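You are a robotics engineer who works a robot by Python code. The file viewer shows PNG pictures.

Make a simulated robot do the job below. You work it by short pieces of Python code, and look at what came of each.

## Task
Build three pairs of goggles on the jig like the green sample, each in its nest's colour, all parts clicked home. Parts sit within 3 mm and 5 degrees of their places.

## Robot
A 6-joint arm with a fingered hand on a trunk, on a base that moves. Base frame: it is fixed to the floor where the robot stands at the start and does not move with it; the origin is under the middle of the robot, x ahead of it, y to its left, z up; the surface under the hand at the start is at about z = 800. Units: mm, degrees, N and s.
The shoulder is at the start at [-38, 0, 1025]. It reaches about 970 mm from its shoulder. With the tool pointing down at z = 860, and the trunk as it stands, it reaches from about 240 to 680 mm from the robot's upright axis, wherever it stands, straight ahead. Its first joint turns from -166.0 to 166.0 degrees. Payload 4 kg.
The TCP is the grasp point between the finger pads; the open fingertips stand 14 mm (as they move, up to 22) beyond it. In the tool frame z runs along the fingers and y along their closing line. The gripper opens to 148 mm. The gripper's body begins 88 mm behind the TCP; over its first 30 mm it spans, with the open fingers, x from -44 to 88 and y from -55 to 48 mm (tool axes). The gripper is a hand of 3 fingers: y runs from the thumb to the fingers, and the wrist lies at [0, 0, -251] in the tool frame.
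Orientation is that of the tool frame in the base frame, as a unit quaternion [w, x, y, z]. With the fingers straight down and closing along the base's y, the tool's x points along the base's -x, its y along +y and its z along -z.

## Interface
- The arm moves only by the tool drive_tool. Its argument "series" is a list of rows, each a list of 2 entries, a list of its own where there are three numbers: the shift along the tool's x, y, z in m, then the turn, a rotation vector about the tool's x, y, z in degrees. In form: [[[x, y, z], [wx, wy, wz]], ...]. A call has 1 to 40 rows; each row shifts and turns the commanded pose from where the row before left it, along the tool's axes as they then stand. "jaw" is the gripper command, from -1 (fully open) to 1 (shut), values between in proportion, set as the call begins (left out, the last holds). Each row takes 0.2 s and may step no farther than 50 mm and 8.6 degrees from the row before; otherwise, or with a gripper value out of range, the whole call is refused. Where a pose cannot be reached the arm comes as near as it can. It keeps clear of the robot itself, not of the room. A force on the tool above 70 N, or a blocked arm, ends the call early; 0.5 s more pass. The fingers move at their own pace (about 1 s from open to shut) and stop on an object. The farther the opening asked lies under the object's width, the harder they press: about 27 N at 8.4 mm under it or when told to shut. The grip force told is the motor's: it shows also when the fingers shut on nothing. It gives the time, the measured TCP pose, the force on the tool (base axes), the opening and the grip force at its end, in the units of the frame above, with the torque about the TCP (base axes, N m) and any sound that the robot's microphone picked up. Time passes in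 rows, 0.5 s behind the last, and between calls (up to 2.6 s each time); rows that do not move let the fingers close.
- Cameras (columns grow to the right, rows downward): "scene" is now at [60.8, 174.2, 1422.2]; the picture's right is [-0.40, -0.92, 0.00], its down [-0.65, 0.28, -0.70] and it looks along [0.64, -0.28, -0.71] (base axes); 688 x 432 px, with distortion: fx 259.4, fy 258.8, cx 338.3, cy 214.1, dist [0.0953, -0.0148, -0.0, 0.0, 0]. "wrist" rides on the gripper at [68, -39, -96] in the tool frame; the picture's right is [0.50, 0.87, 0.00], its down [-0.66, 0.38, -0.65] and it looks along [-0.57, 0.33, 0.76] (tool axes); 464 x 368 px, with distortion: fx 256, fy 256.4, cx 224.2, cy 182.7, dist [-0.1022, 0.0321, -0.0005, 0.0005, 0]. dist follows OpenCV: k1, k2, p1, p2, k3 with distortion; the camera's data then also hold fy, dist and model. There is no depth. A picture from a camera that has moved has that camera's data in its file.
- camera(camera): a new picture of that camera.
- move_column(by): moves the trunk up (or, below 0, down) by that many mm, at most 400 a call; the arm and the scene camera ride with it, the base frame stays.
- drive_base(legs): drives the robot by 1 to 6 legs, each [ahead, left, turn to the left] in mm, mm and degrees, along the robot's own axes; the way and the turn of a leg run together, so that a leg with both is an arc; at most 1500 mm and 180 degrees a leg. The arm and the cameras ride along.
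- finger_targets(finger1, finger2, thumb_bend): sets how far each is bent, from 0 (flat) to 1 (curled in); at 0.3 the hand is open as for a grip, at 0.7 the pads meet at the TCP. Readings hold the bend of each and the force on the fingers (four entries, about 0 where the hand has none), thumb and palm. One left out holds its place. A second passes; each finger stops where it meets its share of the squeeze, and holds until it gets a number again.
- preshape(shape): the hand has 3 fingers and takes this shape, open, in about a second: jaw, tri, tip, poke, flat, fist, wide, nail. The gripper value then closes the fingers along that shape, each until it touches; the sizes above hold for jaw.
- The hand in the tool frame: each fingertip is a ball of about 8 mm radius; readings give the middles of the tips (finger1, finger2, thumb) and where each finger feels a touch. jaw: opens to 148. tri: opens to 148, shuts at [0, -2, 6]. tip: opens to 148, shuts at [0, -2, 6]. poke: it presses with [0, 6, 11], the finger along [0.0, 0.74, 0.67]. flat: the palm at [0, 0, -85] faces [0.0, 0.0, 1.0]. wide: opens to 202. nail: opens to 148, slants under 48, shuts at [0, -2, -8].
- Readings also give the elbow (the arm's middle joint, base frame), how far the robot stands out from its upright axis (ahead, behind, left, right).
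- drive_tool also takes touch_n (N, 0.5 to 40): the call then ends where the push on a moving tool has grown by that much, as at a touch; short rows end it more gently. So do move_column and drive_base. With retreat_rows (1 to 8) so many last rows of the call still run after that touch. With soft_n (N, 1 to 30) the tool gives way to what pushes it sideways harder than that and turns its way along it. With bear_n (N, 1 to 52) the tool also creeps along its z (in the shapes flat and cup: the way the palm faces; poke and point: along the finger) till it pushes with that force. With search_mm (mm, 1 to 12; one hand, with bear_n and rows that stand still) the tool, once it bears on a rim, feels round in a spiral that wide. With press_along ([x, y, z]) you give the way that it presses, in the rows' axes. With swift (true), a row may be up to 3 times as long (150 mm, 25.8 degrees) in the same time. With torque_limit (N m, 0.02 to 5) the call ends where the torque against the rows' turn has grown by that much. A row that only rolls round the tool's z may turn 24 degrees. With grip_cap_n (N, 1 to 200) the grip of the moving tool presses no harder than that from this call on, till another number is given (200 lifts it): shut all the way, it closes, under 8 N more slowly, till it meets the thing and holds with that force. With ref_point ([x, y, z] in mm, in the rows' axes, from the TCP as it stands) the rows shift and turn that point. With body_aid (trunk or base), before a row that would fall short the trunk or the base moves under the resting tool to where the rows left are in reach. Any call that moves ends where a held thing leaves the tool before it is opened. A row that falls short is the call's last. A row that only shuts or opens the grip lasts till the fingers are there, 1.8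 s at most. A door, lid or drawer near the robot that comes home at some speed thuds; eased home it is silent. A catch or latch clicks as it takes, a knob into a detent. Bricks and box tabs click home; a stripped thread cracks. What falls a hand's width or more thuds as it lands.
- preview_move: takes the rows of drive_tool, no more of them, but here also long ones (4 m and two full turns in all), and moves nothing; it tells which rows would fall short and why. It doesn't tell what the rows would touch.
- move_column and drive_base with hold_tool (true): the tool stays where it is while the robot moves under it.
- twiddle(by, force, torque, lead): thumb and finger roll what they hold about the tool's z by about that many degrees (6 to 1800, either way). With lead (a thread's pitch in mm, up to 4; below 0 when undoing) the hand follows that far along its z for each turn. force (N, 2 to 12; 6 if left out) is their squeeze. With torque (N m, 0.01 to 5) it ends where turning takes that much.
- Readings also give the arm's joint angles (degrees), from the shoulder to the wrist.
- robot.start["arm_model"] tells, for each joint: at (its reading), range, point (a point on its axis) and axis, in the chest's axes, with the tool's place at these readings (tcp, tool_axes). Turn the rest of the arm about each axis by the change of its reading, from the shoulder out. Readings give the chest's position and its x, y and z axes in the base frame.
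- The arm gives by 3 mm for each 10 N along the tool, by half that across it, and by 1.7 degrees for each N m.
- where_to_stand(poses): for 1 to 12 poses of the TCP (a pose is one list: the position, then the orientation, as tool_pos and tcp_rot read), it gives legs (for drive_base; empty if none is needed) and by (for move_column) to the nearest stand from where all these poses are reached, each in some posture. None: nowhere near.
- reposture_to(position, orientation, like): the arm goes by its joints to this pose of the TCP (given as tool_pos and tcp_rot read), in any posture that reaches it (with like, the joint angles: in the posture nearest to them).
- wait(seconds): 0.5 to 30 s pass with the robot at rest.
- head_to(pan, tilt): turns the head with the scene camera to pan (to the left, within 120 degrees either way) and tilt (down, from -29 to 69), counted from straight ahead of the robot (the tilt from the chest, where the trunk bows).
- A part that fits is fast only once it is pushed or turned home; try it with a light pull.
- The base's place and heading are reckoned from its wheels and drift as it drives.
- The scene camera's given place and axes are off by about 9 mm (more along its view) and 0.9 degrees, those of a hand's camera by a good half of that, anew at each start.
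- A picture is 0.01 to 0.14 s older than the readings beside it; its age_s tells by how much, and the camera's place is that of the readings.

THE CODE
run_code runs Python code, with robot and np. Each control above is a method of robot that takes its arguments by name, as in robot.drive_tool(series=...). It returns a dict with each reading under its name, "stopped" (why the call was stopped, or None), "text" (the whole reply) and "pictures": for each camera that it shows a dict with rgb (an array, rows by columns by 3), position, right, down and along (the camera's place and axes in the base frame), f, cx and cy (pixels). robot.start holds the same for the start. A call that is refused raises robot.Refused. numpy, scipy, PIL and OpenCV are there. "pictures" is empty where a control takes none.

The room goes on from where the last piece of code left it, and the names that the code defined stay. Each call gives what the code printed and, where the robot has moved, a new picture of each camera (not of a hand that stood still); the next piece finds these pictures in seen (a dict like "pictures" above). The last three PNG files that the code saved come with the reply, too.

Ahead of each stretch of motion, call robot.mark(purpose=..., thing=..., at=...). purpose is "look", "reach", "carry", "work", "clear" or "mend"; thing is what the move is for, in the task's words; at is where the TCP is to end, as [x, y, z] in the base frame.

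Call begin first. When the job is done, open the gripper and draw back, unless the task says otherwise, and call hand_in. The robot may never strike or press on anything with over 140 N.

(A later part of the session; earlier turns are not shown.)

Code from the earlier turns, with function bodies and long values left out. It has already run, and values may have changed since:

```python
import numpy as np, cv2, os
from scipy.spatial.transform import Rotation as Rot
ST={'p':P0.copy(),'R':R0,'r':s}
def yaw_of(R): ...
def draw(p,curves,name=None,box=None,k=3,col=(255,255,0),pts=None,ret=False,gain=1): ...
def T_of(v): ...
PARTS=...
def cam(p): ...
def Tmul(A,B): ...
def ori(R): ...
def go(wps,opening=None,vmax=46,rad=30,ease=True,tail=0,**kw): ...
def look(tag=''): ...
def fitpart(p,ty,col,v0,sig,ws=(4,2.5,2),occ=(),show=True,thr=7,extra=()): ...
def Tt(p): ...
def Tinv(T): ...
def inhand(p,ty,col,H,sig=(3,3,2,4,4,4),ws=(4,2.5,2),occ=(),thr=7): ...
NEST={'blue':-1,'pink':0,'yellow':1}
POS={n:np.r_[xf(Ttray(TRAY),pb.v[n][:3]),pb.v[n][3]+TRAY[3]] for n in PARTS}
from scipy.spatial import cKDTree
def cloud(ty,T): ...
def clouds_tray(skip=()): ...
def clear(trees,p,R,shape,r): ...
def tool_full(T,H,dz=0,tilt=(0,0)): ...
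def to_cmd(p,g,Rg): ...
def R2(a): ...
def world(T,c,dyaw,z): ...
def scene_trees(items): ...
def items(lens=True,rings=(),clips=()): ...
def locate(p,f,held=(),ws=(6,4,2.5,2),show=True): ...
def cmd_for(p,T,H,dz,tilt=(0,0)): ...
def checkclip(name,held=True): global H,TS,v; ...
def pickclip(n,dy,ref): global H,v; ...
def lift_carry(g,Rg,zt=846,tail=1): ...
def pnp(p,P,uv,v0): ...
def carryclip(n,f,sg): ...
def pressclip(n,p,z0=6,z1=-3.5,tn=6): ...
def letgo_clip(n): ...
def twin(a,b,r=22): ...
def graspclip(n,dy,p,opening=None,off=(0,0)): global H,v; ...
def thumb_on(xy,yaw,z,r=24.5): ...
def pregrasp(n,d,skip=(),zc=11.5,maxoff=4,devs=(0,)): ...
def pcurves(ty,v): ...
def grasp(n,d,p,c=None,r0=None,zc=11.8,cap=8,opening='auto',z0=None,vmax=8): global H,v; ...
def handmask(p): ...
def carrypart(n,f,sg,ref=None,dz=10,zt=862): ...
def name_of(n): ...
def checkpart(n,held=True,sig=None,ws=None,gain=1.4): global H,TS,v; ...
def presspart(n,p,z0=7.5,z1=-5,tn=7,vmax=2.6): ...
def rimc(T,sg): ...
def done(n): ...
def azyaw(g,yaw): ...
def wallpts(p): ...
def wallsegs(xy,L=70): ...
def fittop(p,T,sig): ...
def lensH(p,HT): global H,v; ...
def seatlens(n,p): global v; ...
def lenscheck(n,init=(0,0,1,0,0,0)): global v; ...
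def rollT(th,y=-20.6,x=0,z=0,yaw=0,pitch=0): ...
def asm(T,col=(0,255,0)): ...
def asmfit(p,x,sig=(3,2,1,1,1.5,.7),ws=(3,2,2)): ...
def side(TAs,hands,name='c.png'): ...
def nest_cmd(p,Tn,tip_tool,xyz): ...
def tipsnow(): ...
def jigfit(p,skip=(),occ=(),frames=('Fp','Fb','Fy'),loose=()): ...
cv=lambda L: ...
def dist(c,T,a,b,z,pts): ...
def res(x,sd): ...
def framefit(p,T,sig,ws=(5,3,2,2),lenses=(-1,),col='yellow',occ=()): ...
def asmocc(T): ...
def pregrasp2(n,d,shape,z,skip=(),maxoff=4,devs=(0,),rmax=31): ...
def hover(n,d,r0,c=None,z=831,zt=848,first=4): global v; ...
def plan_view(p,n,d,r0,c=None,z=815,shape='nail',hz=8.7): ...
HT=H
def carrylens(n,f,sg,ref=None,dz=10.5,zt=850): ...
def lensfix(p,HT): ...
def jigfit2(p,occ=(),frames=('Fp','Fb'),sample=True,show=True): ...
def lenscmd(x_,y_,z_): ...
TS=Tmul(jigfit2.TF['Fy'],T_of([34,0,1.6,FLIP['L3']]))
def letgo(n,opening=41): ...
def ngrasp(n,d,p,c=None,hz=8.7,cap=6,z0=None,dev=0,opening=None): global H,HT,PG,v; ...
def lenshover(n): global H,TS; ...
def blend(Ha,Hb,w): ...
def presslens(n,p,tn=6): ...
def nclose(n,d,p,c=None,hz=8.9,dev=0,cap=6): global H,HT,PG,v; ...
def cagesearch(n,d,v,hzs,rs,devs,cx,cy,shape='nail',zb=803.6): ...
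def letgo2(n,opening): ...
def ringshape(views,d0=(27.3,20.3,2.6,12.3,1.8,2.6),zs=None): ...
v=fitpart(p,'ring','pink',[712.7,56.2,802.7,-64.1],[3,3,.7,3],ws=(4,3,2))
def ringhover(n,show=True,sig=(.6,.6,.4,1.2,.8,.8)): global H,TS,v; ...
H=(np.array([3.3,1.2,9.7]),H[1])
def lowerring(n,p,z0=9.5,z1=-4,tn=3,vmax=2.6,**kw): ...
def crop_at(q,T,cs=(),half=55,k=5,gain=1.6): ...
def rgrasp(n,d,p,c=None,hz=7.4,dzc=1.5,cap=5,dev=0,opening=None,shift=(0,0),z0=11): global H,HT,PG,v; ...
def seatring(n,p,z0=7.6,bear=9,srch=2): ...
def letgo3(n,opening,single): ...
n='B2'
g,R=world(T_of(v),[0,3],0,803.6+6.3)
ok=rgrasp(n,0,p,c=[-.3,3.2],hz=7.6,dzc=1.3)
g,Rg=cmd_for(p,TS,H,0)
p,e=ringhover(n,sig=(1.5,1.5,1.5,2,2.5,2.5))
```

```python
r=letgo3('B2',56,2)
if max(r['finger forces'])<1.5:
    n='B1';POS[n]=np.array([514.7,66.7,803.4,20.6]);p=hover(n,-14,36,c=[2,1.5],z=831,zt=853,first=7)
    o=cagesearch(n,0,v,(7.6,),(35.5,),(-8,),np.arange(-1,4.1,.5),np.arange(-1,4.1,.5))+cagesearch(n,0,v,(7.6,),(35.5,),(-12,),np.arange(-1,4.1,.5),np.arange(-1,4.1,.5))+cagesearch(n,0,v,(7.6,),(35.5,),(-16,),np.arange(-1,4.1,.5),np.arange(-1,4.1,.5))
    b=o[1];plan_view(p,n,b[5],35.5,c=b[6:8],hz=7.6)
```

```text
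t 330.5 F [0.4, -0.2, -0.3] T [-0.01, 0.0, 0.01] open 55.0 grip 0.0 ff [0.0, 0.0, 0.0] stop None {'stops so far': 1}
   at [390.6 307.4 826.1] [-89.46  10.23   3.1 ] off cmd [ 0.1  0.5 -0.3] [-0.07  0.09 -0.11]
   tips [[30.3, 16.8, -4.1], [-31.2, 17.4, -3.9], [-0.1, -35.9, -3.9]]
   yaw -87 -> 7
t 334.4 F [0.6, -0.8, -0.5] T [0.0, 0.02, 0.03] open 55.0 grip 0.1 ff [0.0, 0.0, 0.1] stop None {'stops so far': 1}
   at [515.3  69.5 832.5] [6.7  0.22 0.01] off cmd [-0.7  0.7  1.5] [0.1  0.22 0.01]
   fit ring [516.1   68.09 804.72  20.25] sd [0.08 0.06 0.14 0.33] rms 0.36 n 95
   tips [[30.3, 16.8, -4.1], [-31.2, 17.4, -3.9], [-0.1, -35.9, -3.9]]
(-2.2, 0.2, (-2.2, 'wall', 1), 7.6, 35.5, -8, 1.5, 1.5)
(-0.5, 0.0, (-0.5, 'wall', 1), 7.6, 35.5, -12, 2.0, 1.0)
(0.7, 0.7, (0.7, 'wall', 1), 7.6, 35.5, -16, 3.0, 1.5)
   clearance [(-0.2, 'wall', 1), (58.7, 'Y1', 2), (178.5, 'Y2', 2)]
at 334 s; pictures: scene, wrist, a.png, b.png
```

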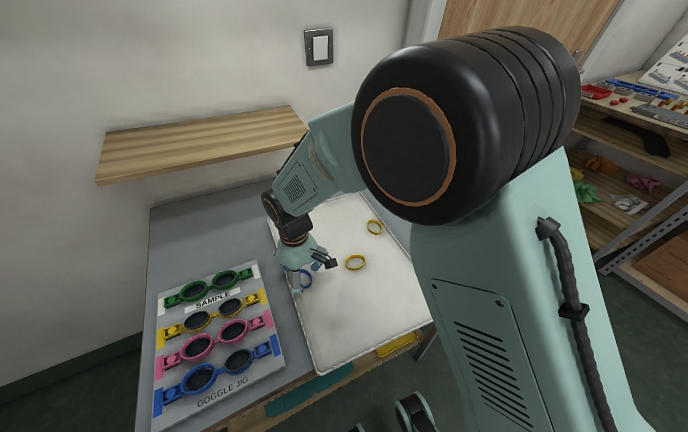

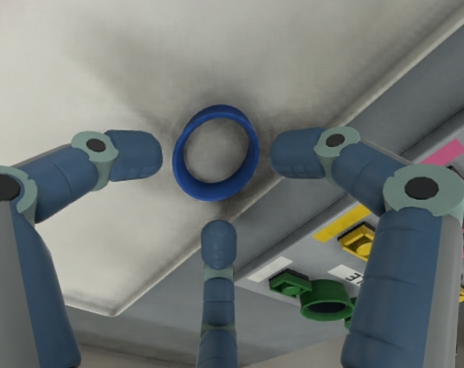

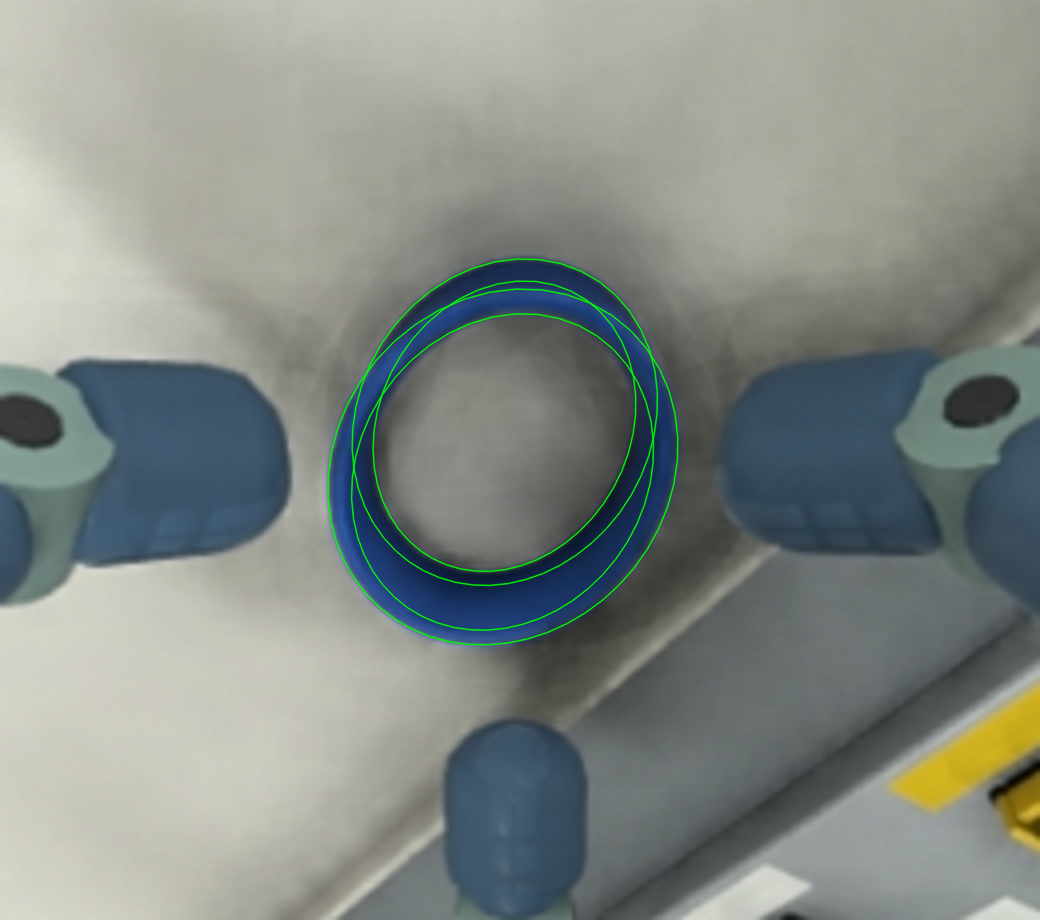

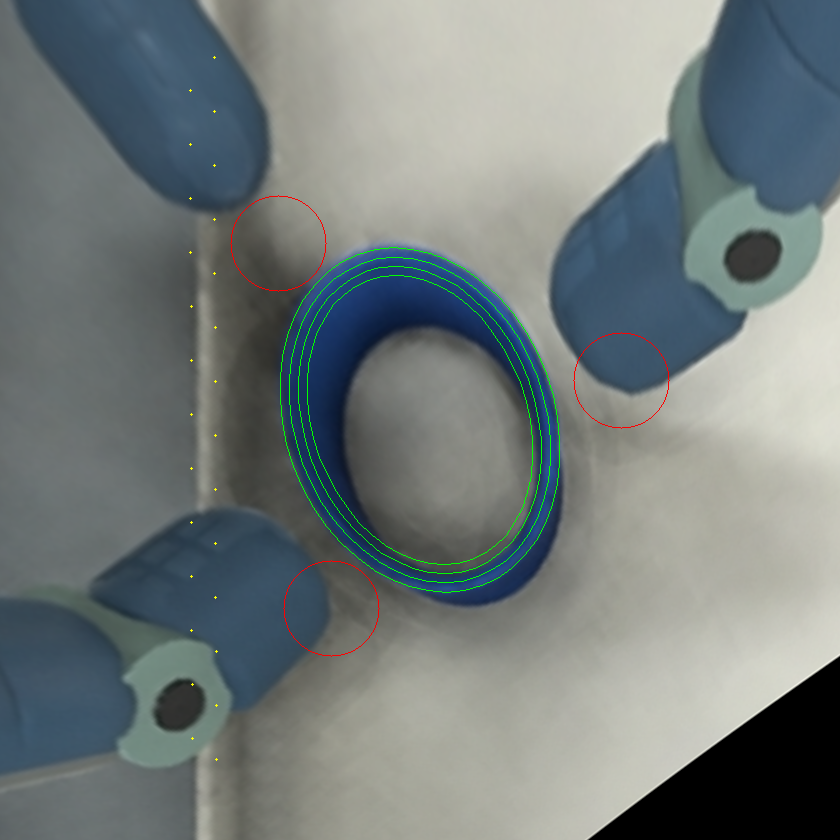

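```python
o=cagesearch(n,0,v+[0,1,0,0],(8.2,),(35.5,),(-20,-24),np.arange(1,5.1,.5),np.arange(-1,4.1,.5));b=o[0]
g,Rg=to_cmd(p,*world(T_of(v),b[6:8],b[5],v[2]+8.4));c0=ST['c'].copy();q0=p['q'].copy();vh=v.copy()
r=go([(g+[0,0,10],Rg),(g,Rg)],vmax=7,rad=2)
if not r['stopped'] and max(r['finger forces'])<2:
    R2_=Rot.from_euler('z',8,degrees=True)*Rg;e_=g+[0,-14,-.8]
    r=go([(g+[0,-5,-.4],Rg),(e_,R2_)],vmax=5,rad=2)
    p=look();v=fitpart(p,'ring','blue',vh+np.r_[p['q']-(q0+e_-c0),0]+[0,-11,0,0],[4,4,.8,6],ws=(9,6,4,2.5,2));draw(cam(p),pcurves('ring',v),'a.png',box=(120,80,330,270),k=5,col=(0,255,0),gain=1.3)
    H=Tmul(Tinv(Tt(p)),T_of(v));print(H[0].round(1),v[3]-yaw_of(p['qR']))
    g,Rg=world(T_of(v),[0,1.5],0,803.6+7.4);print(clear(clouds_tray([n]),g+[0,1,0],Rg,'nail',35.5))
```

```text
(1.0, 1.0, (2.1, 'wall', 1), 8.2, 35.5, -20, 3.5, 1.5)
t 335.7 F [-0.1, 0.2, 0.1] T [-0.02, 0.01, 0.03] open 55.0 grip 0.1 ff [0.0, 0.0, 0.0] stop None {'stops so far': 1}
   at [519.5  71.3 810.9] [0.24 0.15 0.1 ] off cmd [-0.1  1.3 -0.6] [0.09 0.15 0.1 ]
t 337.0 F [-1.1, 0.3, 0.5] T [0.0, -0.01, -0.04] open 55.0 grip 0.1 ff [0.0, 0.0, 0.0] stop None {'stops so far': 1}
   at [519.6  56.9 809.9] [7.99 0.13 0.13] off cmd [ 0.   0.8 -0.9] [-0.16  0.13  0.13]
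   fit ring [517.49  59.59 802.54  27.27] sd [0.08 0.06 0.12 0.33] rms 0.50 n 81
[1.7 3.  7.3] 19.282508642768533
[(-1.6, 'wall', 1), (62.4, 'Y1', 2), (172.0, 'Y2', 2)]
at 337 s; pictures: scene, wrist, a.png
```

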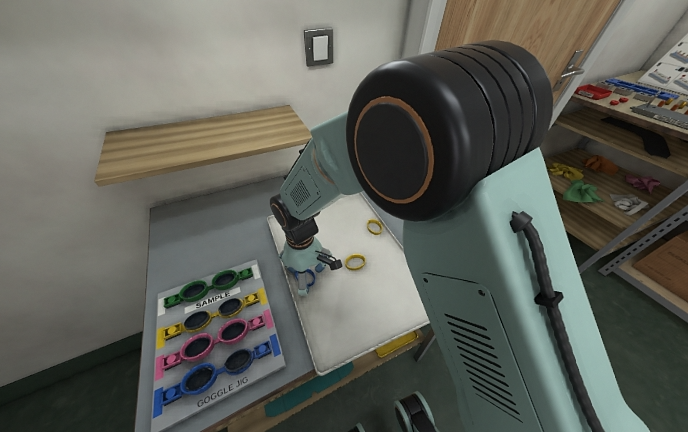

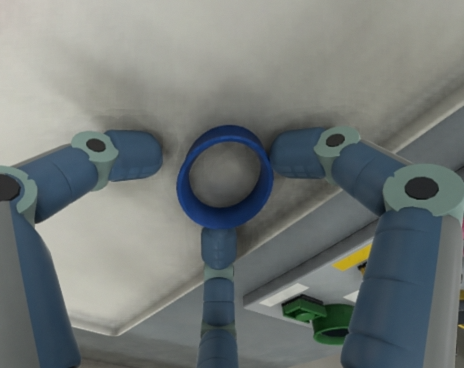

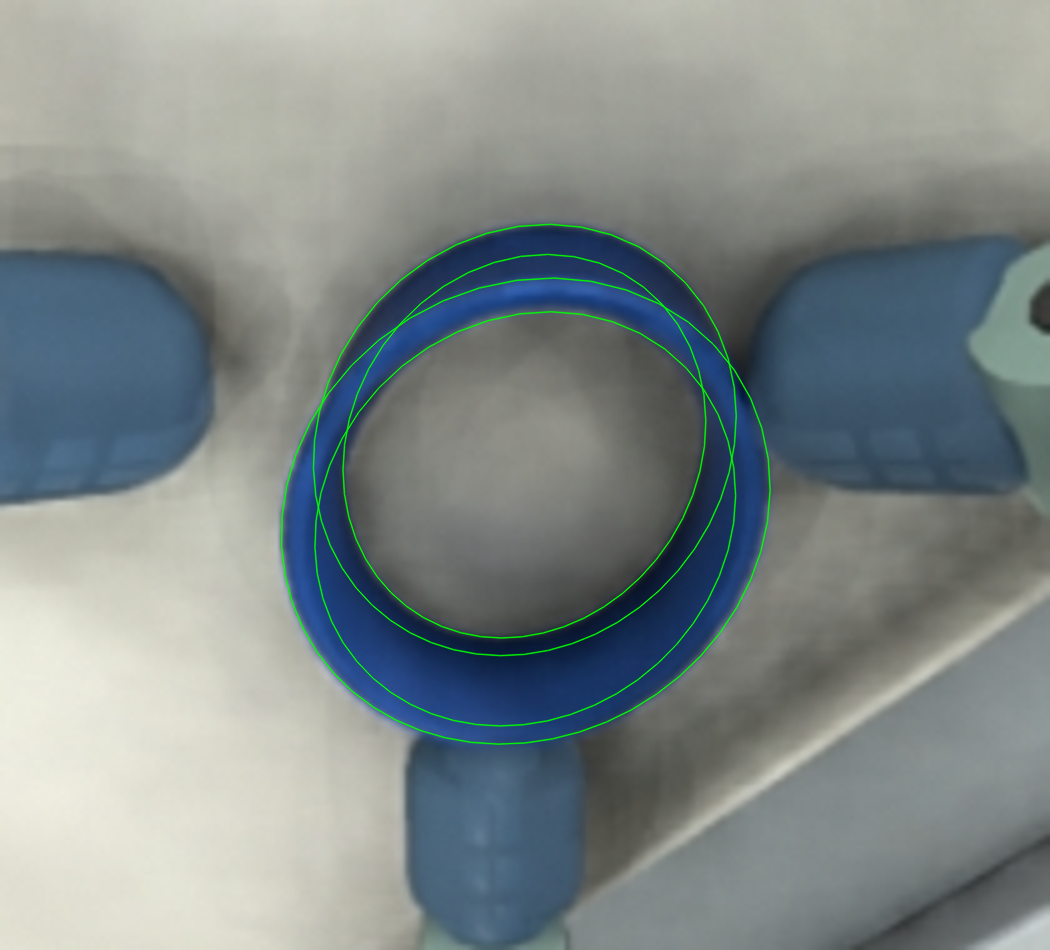

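```python
for dev in(-4,-6,-8,-10):
    g,Rg=world(T_of(v),[.8,1.3],dev,803.6+7.2);print(dev,clear(clouds_tray([n]),g+[0,1,0],Rg,'nail',35.5)[0],clear(clouds_tray([n]),g+[0,1,-.8],Rg,'nail',30)[0],clear({'r':cKDTree(cloud('ring',T_of(np.r_[v[:2],803.6,v[3]])))},g,Rg,'nail',35.5))
def rclose(n,d,p,c,hz=7.2,dzc=.8,cap=5,dev=0):
    global H,v,PG,HT
    ty,col=PARTS[n][:2]
    g,Rg=to_cmd(p,*world(T_of(v),np.array(c,float),d+dev,v[2]+hz));c0=ST['c'].copy();q0=p['q'].copy();vh=v.copy()
    r=go([(g,Rg)],vmax=4)
    if r['stopped'] or max(r['finger forces'])>2.5: print('contact');return False
    p=look();v=fitpart(p,ty,col,vh+np.r_[p['q']-(q0+g-c0),0],[1.5,1.5,.8,2]);H=Tmul(Tinv(Tt(p)),T_of(v));print('   before',H[0].round(1))
    dz=float(np.clip(H[0][2]-(hz-dzc),0,3));g2=g+[0,0,-dz]
    r=go([(g2,Rg)],vmax=max(.5,dz/2.9),ease=False,opening=0,grip_cap_n=cap,tail=2);H=(H[0]-Rg.inv().apply(g2-g),H[1])
    p=look();PG=p;H,v=inhand(p,ty,col,H,(2,2,.6,4,1.5,1.5),ws=(6,4,2.5,2));HT=H
    draw(cam(p),pcurves(ty,v),'c.png',(140,110,300,250),6,(0,255,0),gain=1.4);print('   tips',r['fingertips'])
    return r['finger_force']>2 and min(r['finger forces'][:2]+r['finger forces'][4:5])>.8 and 38<r['opening']<52
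ok=rclose(n,0,p,[.8,1.3],dev=-8);print(ok)
```

```text
-4 (-0.8, 'wall', 1) (0.7, 'wall', 1) [(-0.1, 'r', 0)]
-6 (-0.3, 'wall', 1) (1.1, 'wall', 1) [(-0.2, 'r', 1)]
-8 (0.3, 'wall', 1) (1.6, 'wall', 1) [(-0.5, 'r', 1)]
-10 (1.0, 'wall', 1) (2.0, 'wall', 1) [(-0.7, 'r', 1)]
t 338.1 F [0.4, -0.6, -0.2] T [0.01, 0.0, -0.05] open 55.0 grip 0.1 ff [0.0, 0.2, 0.1] stop None {'stops so far': 1}
   at [518.4  60.5 810.4] [19.36  0.16  0.19] off cmd [ 0.9  0.2 -0.2] [-0.07  0.16  0.19]
   fit ring [517.83  59.45 803.73  28.09] sd [0.06 0.07 0.11 0.3 ] rms 0.35 n 85
   before [ 1.  -0.8  6.7]
t 339.3 F [-0.1, 0.4, 1.0] T [0.08, 0.0, -0.01] open 46.2 grip 5.1 ff [3.4, 4.0, 3.7] stop None {'mean force': [-0.14, 0.0, 0.65], 'touch': [[21.6, 11.1, -6.1], [-21.3, 11.1, -5.8], [-0.5, -25.2, -8.0]], 'stops so far': 1}
   at [516.9  61.3 809.5] [19.29  0.12  0.19] off cmd [-0.6  1.1 -0.8] [-0.14  0.12  0.19]
   fit ring [517.06  56.85 803.79  29.1   -2.67  -0.48] sd [0.1  0.11 0.17 0.47 0.32 0.18] rms 0.18 n 76
   in hand [ 1.38 -4.3   5.7 ] angles [ 9.83 -2.78 -0.28]
   tips [[24.8, 15.1, -9.2], [-25.4, 13.9, -8.6], [0.7, -31.5, -7.7]]
True
at 339 s; pictures: scene, wrist, c.png
```

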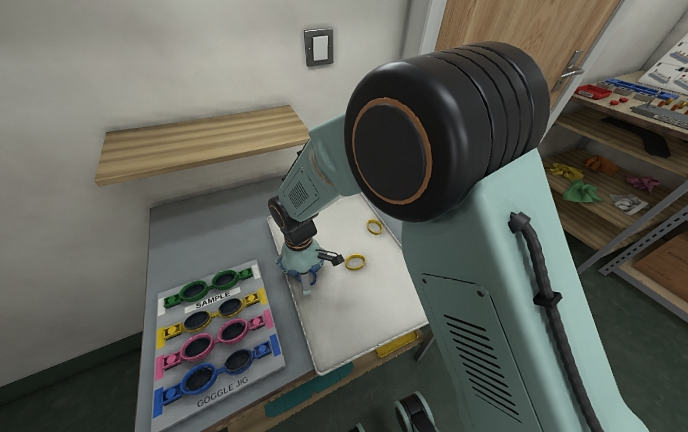

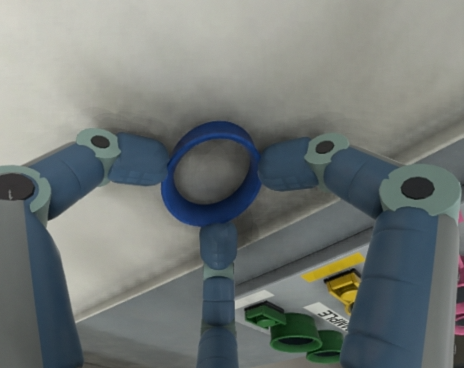

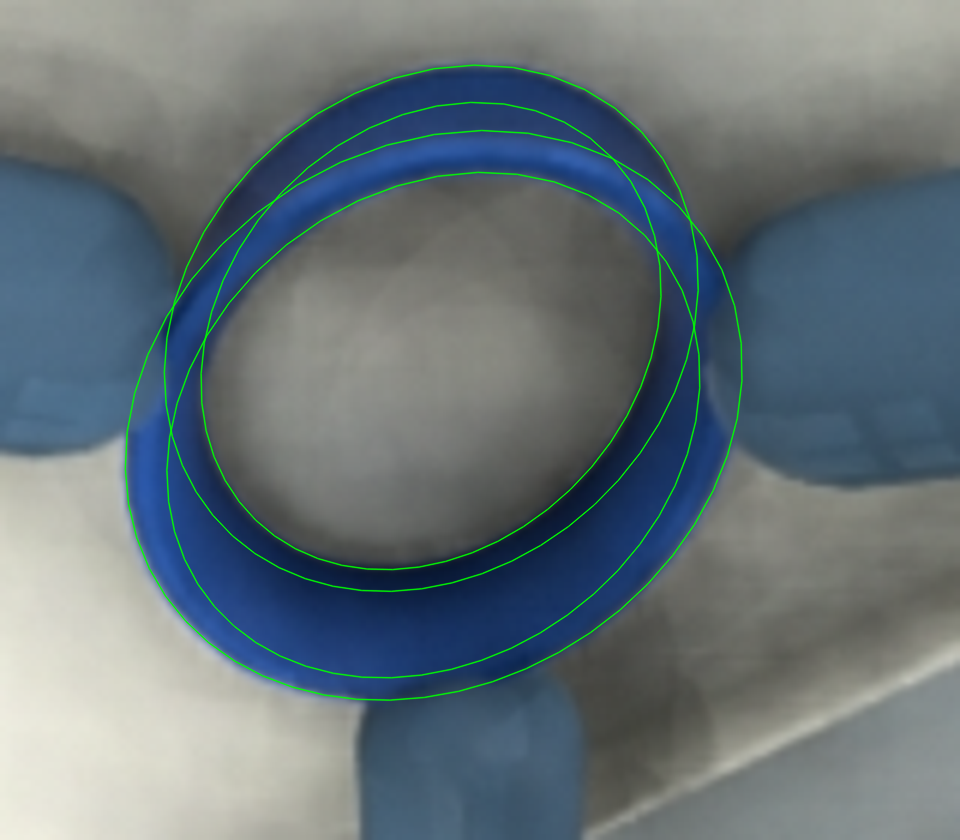

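```python
r=carrylens(n,'Fb',1,ref=-90,dz=10,zt=853)
if not r['stopped']:
    p,e=ringhover(n,sig=(1.5,1.5,1,2,2,2));g,Rg=tool_full(TS,H,0)
    tr=scene_trees(items(True,[('pink',1),('pink',-1),('blue',-1)],[(c,s_) for c in NEST for s_ in(-1,1)]));tr.pop('lb1');print(clear(tr,g,Rg,'nail',[29,29,32]),clear(tr,g+[0,0,1],Rg,'nail',35))
```

```text
yaw 7 -> -99
t 343.5 F [1.6, -2.1, 4.4] T [-0.07, -0.05, 0.0] open 44.8 grip 5.1 ff [5.1, 7.7, 3.1] stop None {'touch': [[22.0, 7.6, -1.6], [-20.9, 9.9, -2.8], [0.2, -26.0, -7.8]], 'stops so far': 1}
   at [392.  236.1 837.7] [-98.88   2.9    0.11] off cmd [ 1.4 -0.9  1.9] [-0.12  0.13 -0.23]
   jig [446.84 273.81 813.18 -88.8    0.09  -0.1 ] {'Fp': [0.06, -0.26, 0.02], 'Fb': [-0.15, -0.28, -0.07], 'Fy': [0.36, -0.35, 0.07]} 0.26 124
   fit ring [385.59 238.67 831.45 -87.22  -8.56   2.52] sd [0.12 0.25 0.29 1.01 0.55 0.35] rms 0.31 n 33
   in hand [ 1.53 -7.04  5.93] angles [ 11.33 -11.47   2.52]
   part in its place: along 0.05 across -1.85 up 10.61 yaw 1.47 tilt -8.7 2.6
[(2.2, 'Fb', 2), (6.7, 'cb1', 1), (9.9, 'rp1', 0)] [(1.4, 'Fb', 2), (5.5, 'cb1', 1), (7.1, 'rp1', 0)]
at 343 s; pictures: scene, wrist, a.png
```

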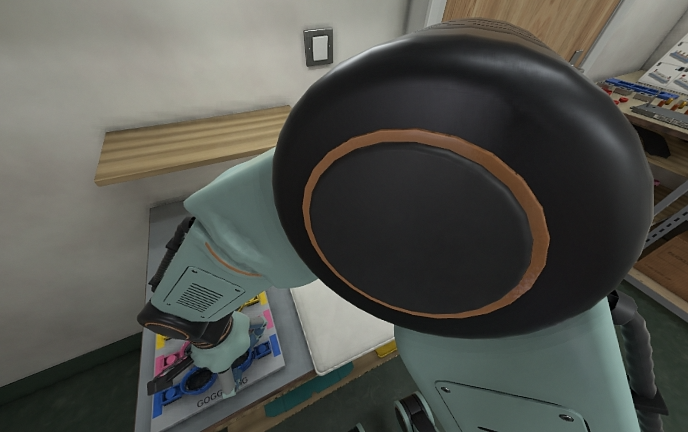

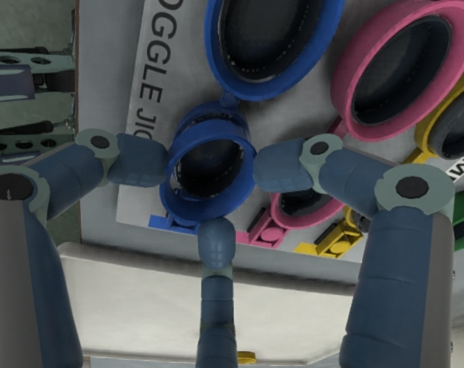

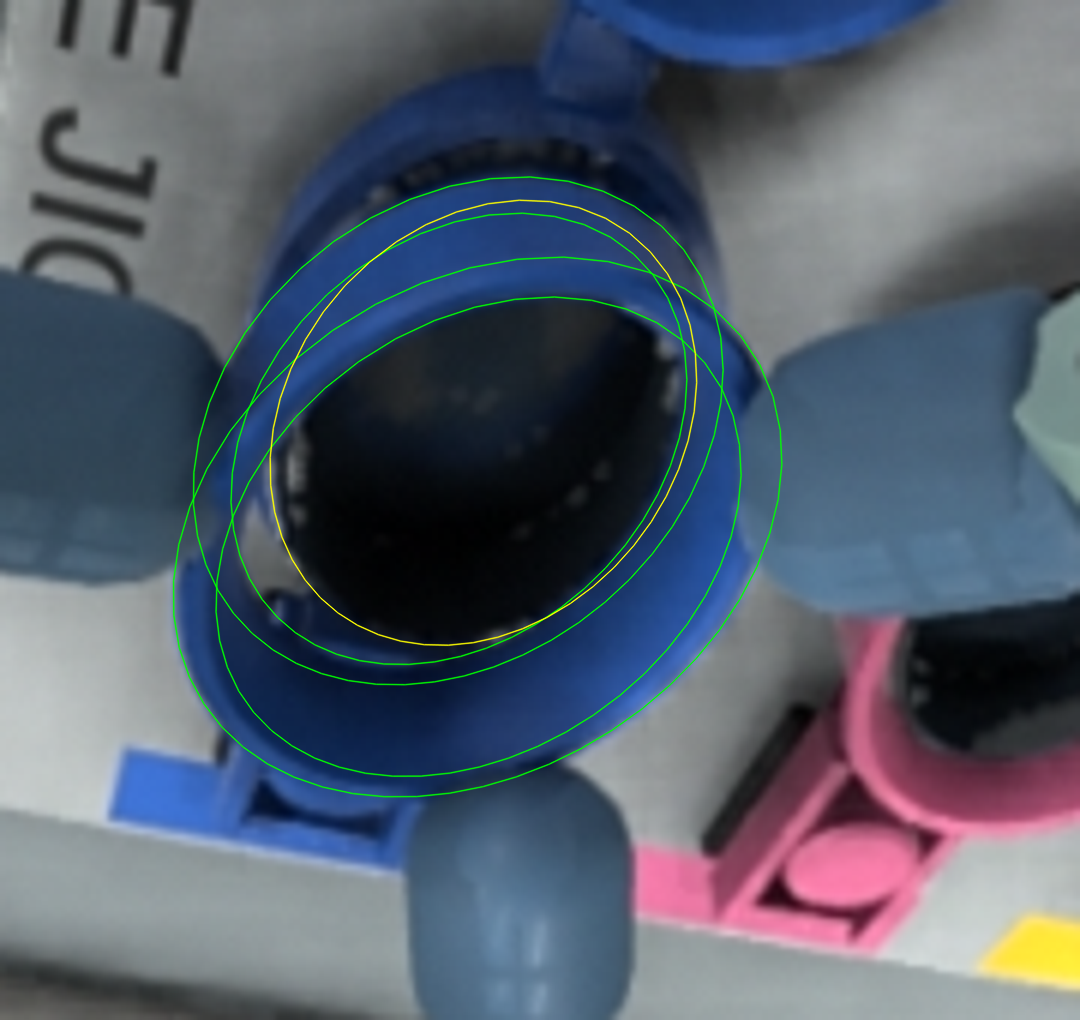

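```python
p,e=ringhover(n,sig=(2,2,1.5,3,3,3))
g,Rg=cmd_for(p,TS,H,0);print(ori(Rg));robot.mark(purpose='carry',thing=name_of(n),at=list(g))
r=go([(g+[0,0,9.3],Rg)],vmax=1.5,ease=False)
p,e=ringhover(n,sig=(2,2,1.5,3,3,3))
```

```text
jig [446.84 273.78 813.17 -88.79   0.09  -0.09] {'Fp': [0.03, -0.25, 0.02], 'Fb': [-0.12, -0.35, -0.09], 'Fy': [0.37, -0.32, 0.09]} 0.24 124
   fit ring [385.39 238.92 831.88 -85.66  -9.69   2.77] sd [0.13 0.24 0.3  1.08 0.56 0.37] rms 0.15 n 32
   in hand [ 1.76 -7.26  5.5 ] angles [ 12.83 -12.6    2.84]
   part in its place: along -0.29 across -1.97 up 11.05 yaw 2.99 tilt -9.8 2.8
[-101.91   12.52   -2.46]
t 344.3 F [0.2, -0.3, 0.0] T [0.03, 0.02, -0.01] open 44.8 grip 4.3 ff [3.8, 4.7, 3.8] stop None {'touch': [[21.6, 6.8, -2.1], [-21.7, 10.5, -1.2], [-0.1, -26.1, -5.7]], 'stops so far': 1}
   at [391.7 237.4 834.8] [-101.98   12.42   -2.2 ] off cmd [ 0.4  0.8 -0.4] [-0.07 -0.1   0.26]
   jig [446.54 274.83 811.44 -88.73  -0.05  -0.06] {'Fp': [-0.18, -0.29, 0.04], 'Fb': [-0.04, -0.29, -0.07], 'Fy': [0.5, -0.24, 0.01]} 0.29 126
   fit ring [386.07 240.6  827.71 -88.08  -1.13   1.02] sd [0.14 0.26 0.25 1.01 0.48 0.3 ] rms 0.23 n 35
   in hand [ 1.87 -7.59  5.55] angles [ 13.34 -13.58   3.59]
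   part in its place: along -1.05 across -1.13 up 8.48 yaw 0.71 tilt -1.1 1.1
at 344 s; pictures: scene, wrist, a.png
```

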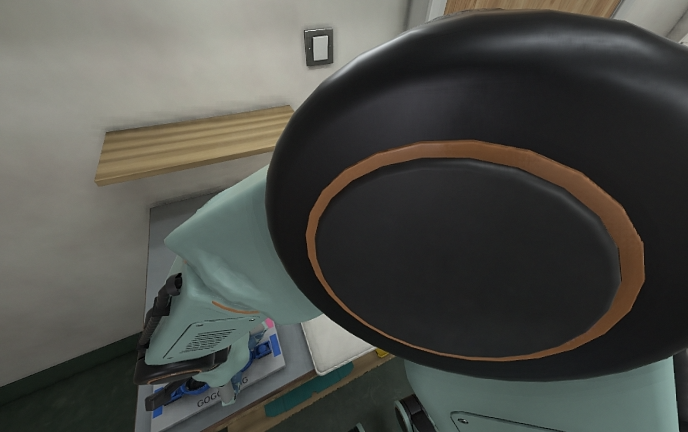

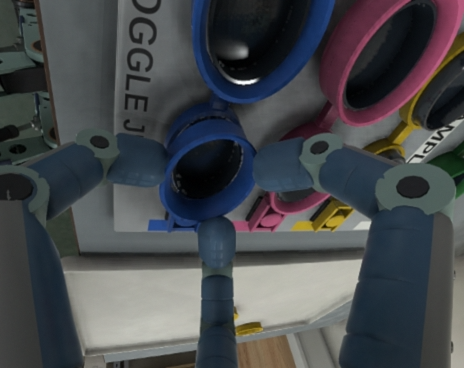

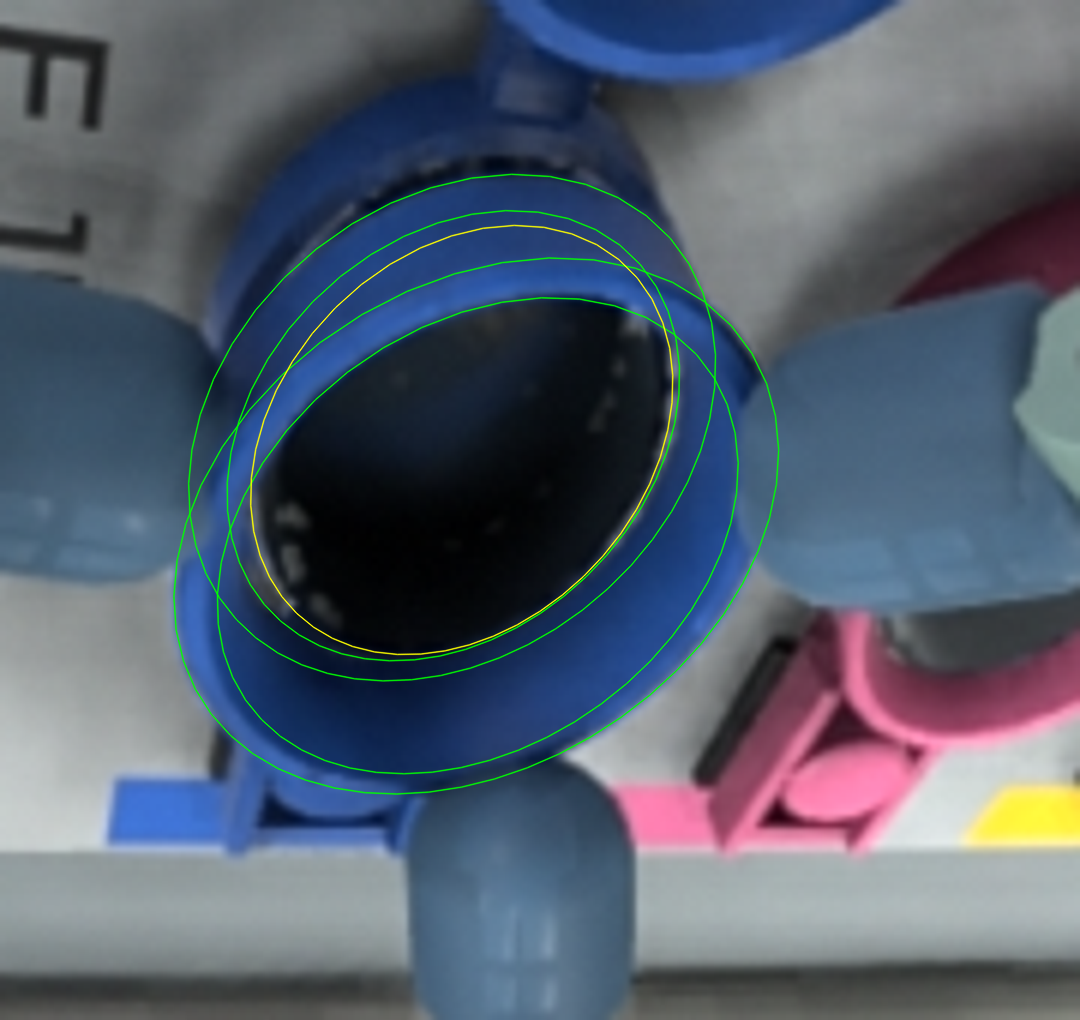

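```python
r=seatring(n,p,z0=7.4)
p,e=ringhover(n,sig=(1.5,1.5,1.5,2,2.5,2.5));print(ST['r']['fingertips'])
```

```text
t 344.7 F [-0.2, 0.2, 0.2] T [-0.02, 0.0, 0.0] open 44.8 grip 5.1 ff [3.9, 4.5, 3.7] stop None {'touch': [[22.1, 6.7, -2.4], [-20.5, 10.1, -1.7], [0.2, -25.3, -6.2]], 'stops so far': 1}
   at [392.9 237.4 833.7] [-102.34   13.62   -3.32] off cmd [ 0.7  1.7 -0.6] [0.09 0.07 0.32]
t 346.7 F [0.7, -0.5, 1.7] T [0.0, -0.01, -0.01] open 44.9 grip 5.0 ff [5.0, 5.0, 3.6] stop stopped in row 3: it sank and bears again, or is held from two sides; the commanded pose is now the measured one {'mean force': [-0.02, -0.34, 4.71], 'touch': [[21.7, 7.8, -2.9], [-22.1, 10.2, -2.7], [1.2, -25.7, -4.2]], 'the tool went since the first touch': [-0.3, -0.3, -1.0], 'heard': 'snap', 'stops so far': 1}
   at [392.9 236.6 828.3] [-102.18   13.52   -3.78] off cmd [0. 0. 0.] [0. 0. 0.]
HEARD snap
   jig [446.8  275.14 813.16 -88.77   0.03  -0.11] {'Fp': [-0.07, -0.39, 0.07], 'Fb': [-0.13, -0.32, -0.16], 'Fy': [0.51, -0.44, 0.02]} 0.3 108
   fit ring [387.86 238.83 820.9  -88.16  -0.1   -0.48] sd [0.32 0.58 0.5  1.58 0.88 0.49] rms 0.12 n 23
   in hand [ 1.15 -7.07  5.81] angles [ 13.74 -13.65   3.73]
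   part in its place: along 1.19 across 0.49 up -0.01 yaw 0.77 tilt -0.1 -0.4
[[24.1, 13.3, -9.0], [-24.3, 13.1, -8.6], [0.6, -32.4, -8.0]]
at 347 s; pictures: scene, wrist, a.png
```

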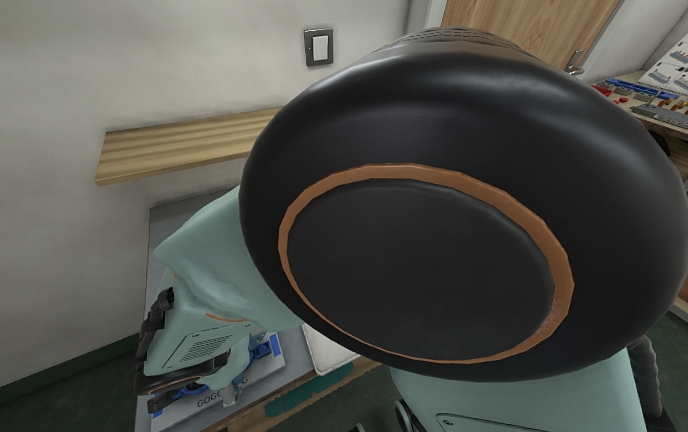

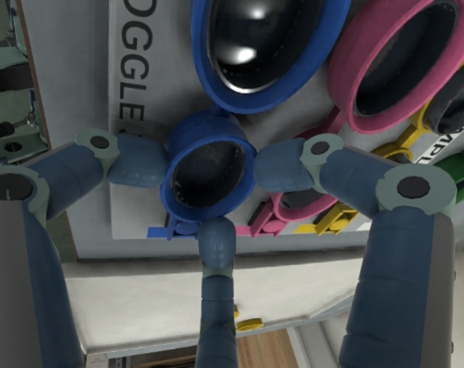

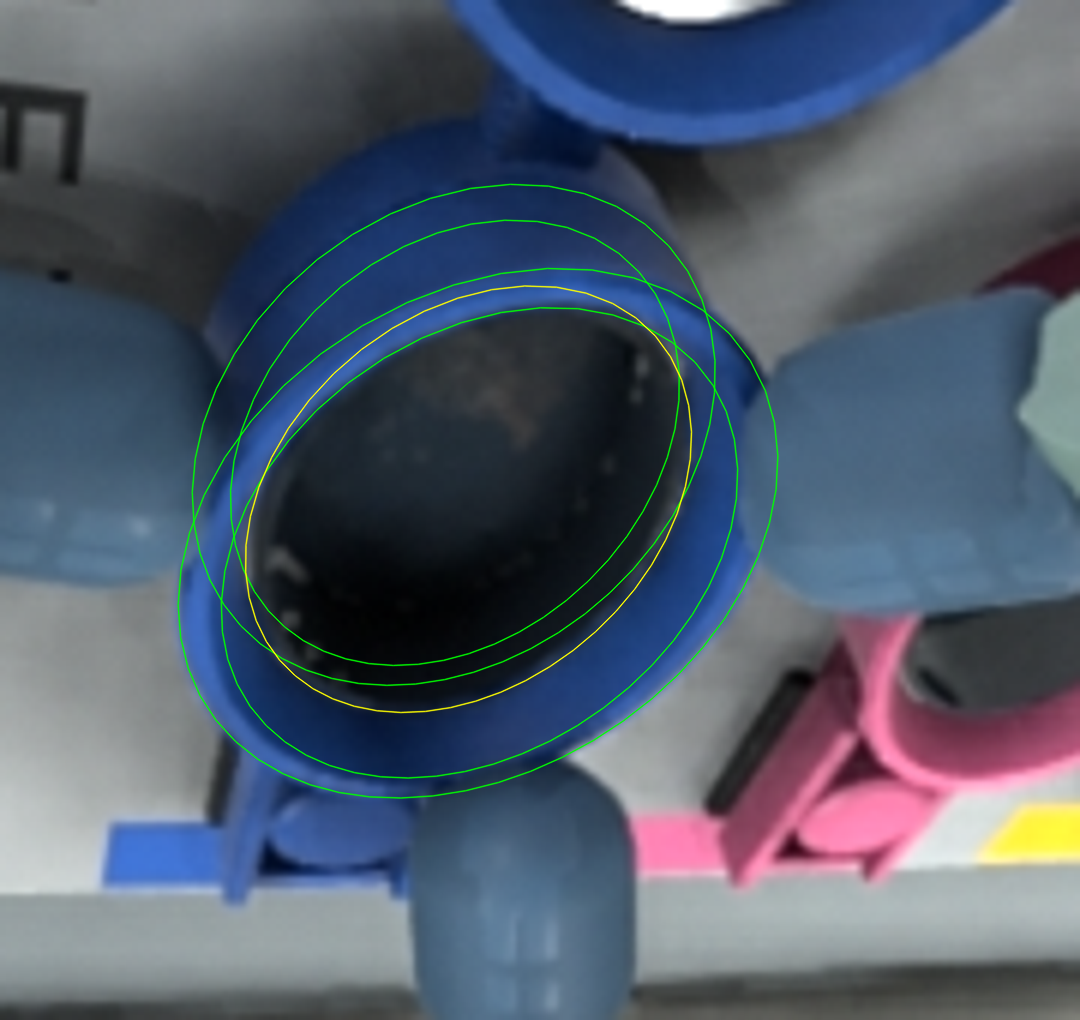

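```python
ST['r']['wrist_force'][2]+=3;r=letgo3('B1',56,2)
if max(r['finger forces'])<1.5:
    n='Y2';p=hover(n,-58,36,c=[0,-.8],z=831,zt=853,first=7)
    o=cagesearch(n,-60,v,(7.6,9),(35.5,),(-3,0,3,6),np.arange(-2,2.1,.5),np.arange(-3,2.1,.5))
    b=o[1];plan_view(p,n,-60+b[5],35.5,c=b[6:8],hz=7.6)
```

```text
t 348.3 F [0.5, -0.2, -0.1] T [-0.02, 0.01, 0.01] open 55.5 grip 0.0 ff [0.0, 0.1, 0.1] stop None {'stops so far': 1}
   at [390.  238.6 827.7] [-102.23   13.58   -3.86] off cmd [-0.8  0.3 -1.5] [-0.05  0.06 -0.08]
   tips [[30.8, 17.8, -2.7], [-30.0, 17.9, -4.7], [0.5, -35.8, -3.9]]
   yaw -99 -> -60
t 352.1 F [-0.6, -0.3, 0.0] T [0.02, 0.02, -0.02] open 55.5 grip 0.2 ff [0.0, 0.1, 0.0] stop None {'stops so far': 1}
   at [ 599.3 -192.1  827.8] [-59.89  -0.07   0.2 ] off cmd [ 2.  -0.  -3.2] [ 0.06 -0.07  0.2 ]
   fit ring [ 597.82 -191.77  803.18   -4.  ] sd [0.08 0.06 0.13 0.32] rms 0.22 n 90
   tips [[30.8, 17.8, -2.7], [-30.0, 17.9, -4.7], [0.4, -36.2, -3.0]]
(-1.7, 0.0, (-1.7, 'wall', 1), 7.6, 35.5, 3, 0.5, -1.5)
(-0.7, 0.1, (-0.7, 'wall', 1), 9, 35.5, 3, 0.5, -1.5)
   clearance [(-1.4, 'wall', 1), (77.9, 'Y1', 0)]
at 352 s; pictures: scene, wrist, a.png, b.png
```

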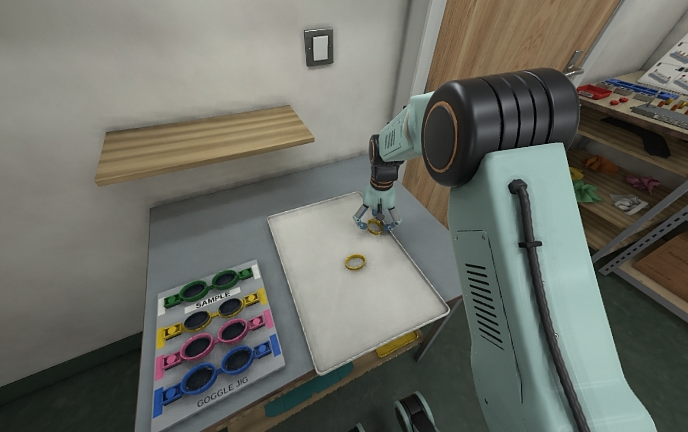

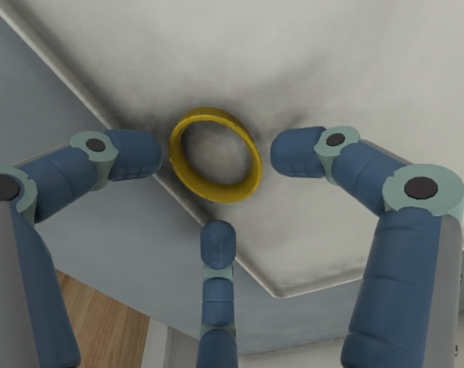

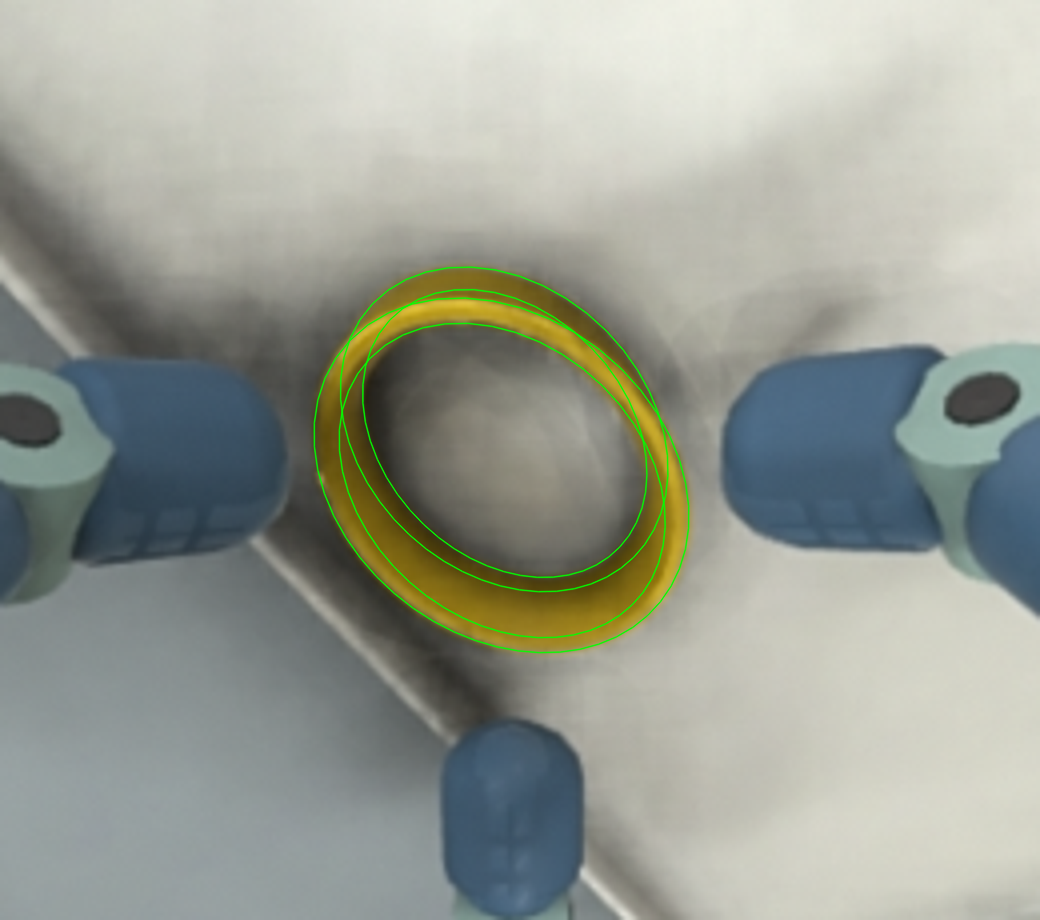

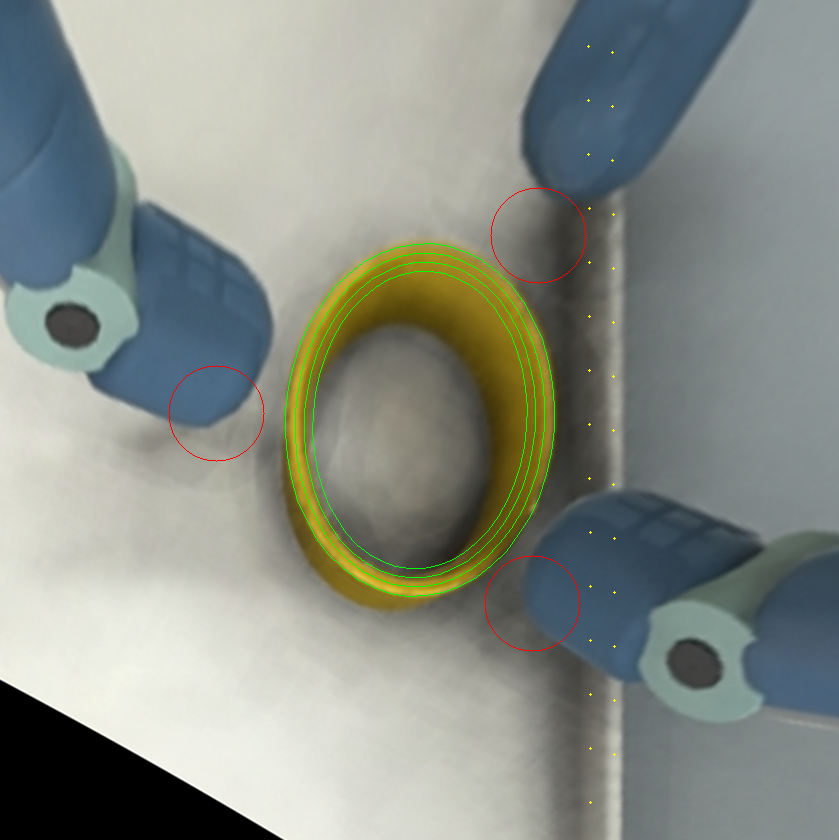

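```python
o=cagesearch(n,-60,v+[0,1.7,0,0],(10.3,),(35.5,),(3,),np.arange(-1,2.1,.5),np.arange(-3,1.1,.5));b=o[0]
g,Rg=to_cmd(p,*world(T_of(v),b[6:8],-60+b[5],v[2]+10.3));c0=ST['c'].copy();q0=p['q'].copy();vh=v.copy()
r=go([(g+[0,0,8],Rg),(g,Rg)],vmax=7,rad=2)
if not r['stopped'] and max(r['finger forces'])<2:
    e_=g+[0,13,-2.9]
    r=go([(g+[0,5,-1.5],Rg),(e_,Rg)],vmax=5,rad=2)
    p=look();v=fitpart(p,'ring','yellow',vh+np.r_[p['q']-(q0+e_-c0),0]+[0,9,0,0],[4,4,.8,6],ws=(9,6,4,2.5,2));draw(cam(p),pcurves('ring',v),'a.png',box=(120,80,330,270),k=5,col=(0,255,0),gain=1.3)
    H=Tmul(Tinv(Tt(p)),T_of(v));print(H[0].round(1),v[3]-yaw_of(p['qR']))
    g,Rg=world(T_of(v),[0,-2.5],-60,803.6+7.4);print(clear(clouds_tray([n]),g+[0,1.5,0],Rg,'nail',35.5))
```

```text
(0.8, 0.8, (1.0, 'wall', 1), 10.3, 35.5, 3, 0.5, -2.0)
t 353.2 F [-0.3, 0.5, 0.5] T [0.0, 0.02, -0.03] open 55.5 grip 0.0 ff [0.0, 0.0, 0.0] stop None {'stops so far': 1}
   at [ 595.6 -193.6  814.4] [-61.2    0.03   0.22] off cmd [-0.5  0.2 -2.3] [-0.14  0.03  0.22]
t 354.4 F [-0.1, 0.2, 0.5] T [-0.01, 0.01, -0.03] open 55.5 grip 0.0 ff [0.1, 0.1, 0.1] stop None {'stops so far': 1}
   at [ 597.  -180.1  809.9] [-61.19  -0.03   0.19] off cmd [ 0.9  0.7 -3.9] [-0.13 -0.03  0.19]
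   fit ring [ 598.07 -182.59  802.92    1.8 ] sd [0.08 0.06 0.11 0.34] rms 0.34 n 78
[-2.7 -0.3  7. ] 62.98558777276594
[(5.4, 'wall', 2), (71.1, 'Y1', 0)]
at 354 s; pictures: scene, wrist, a.png
```

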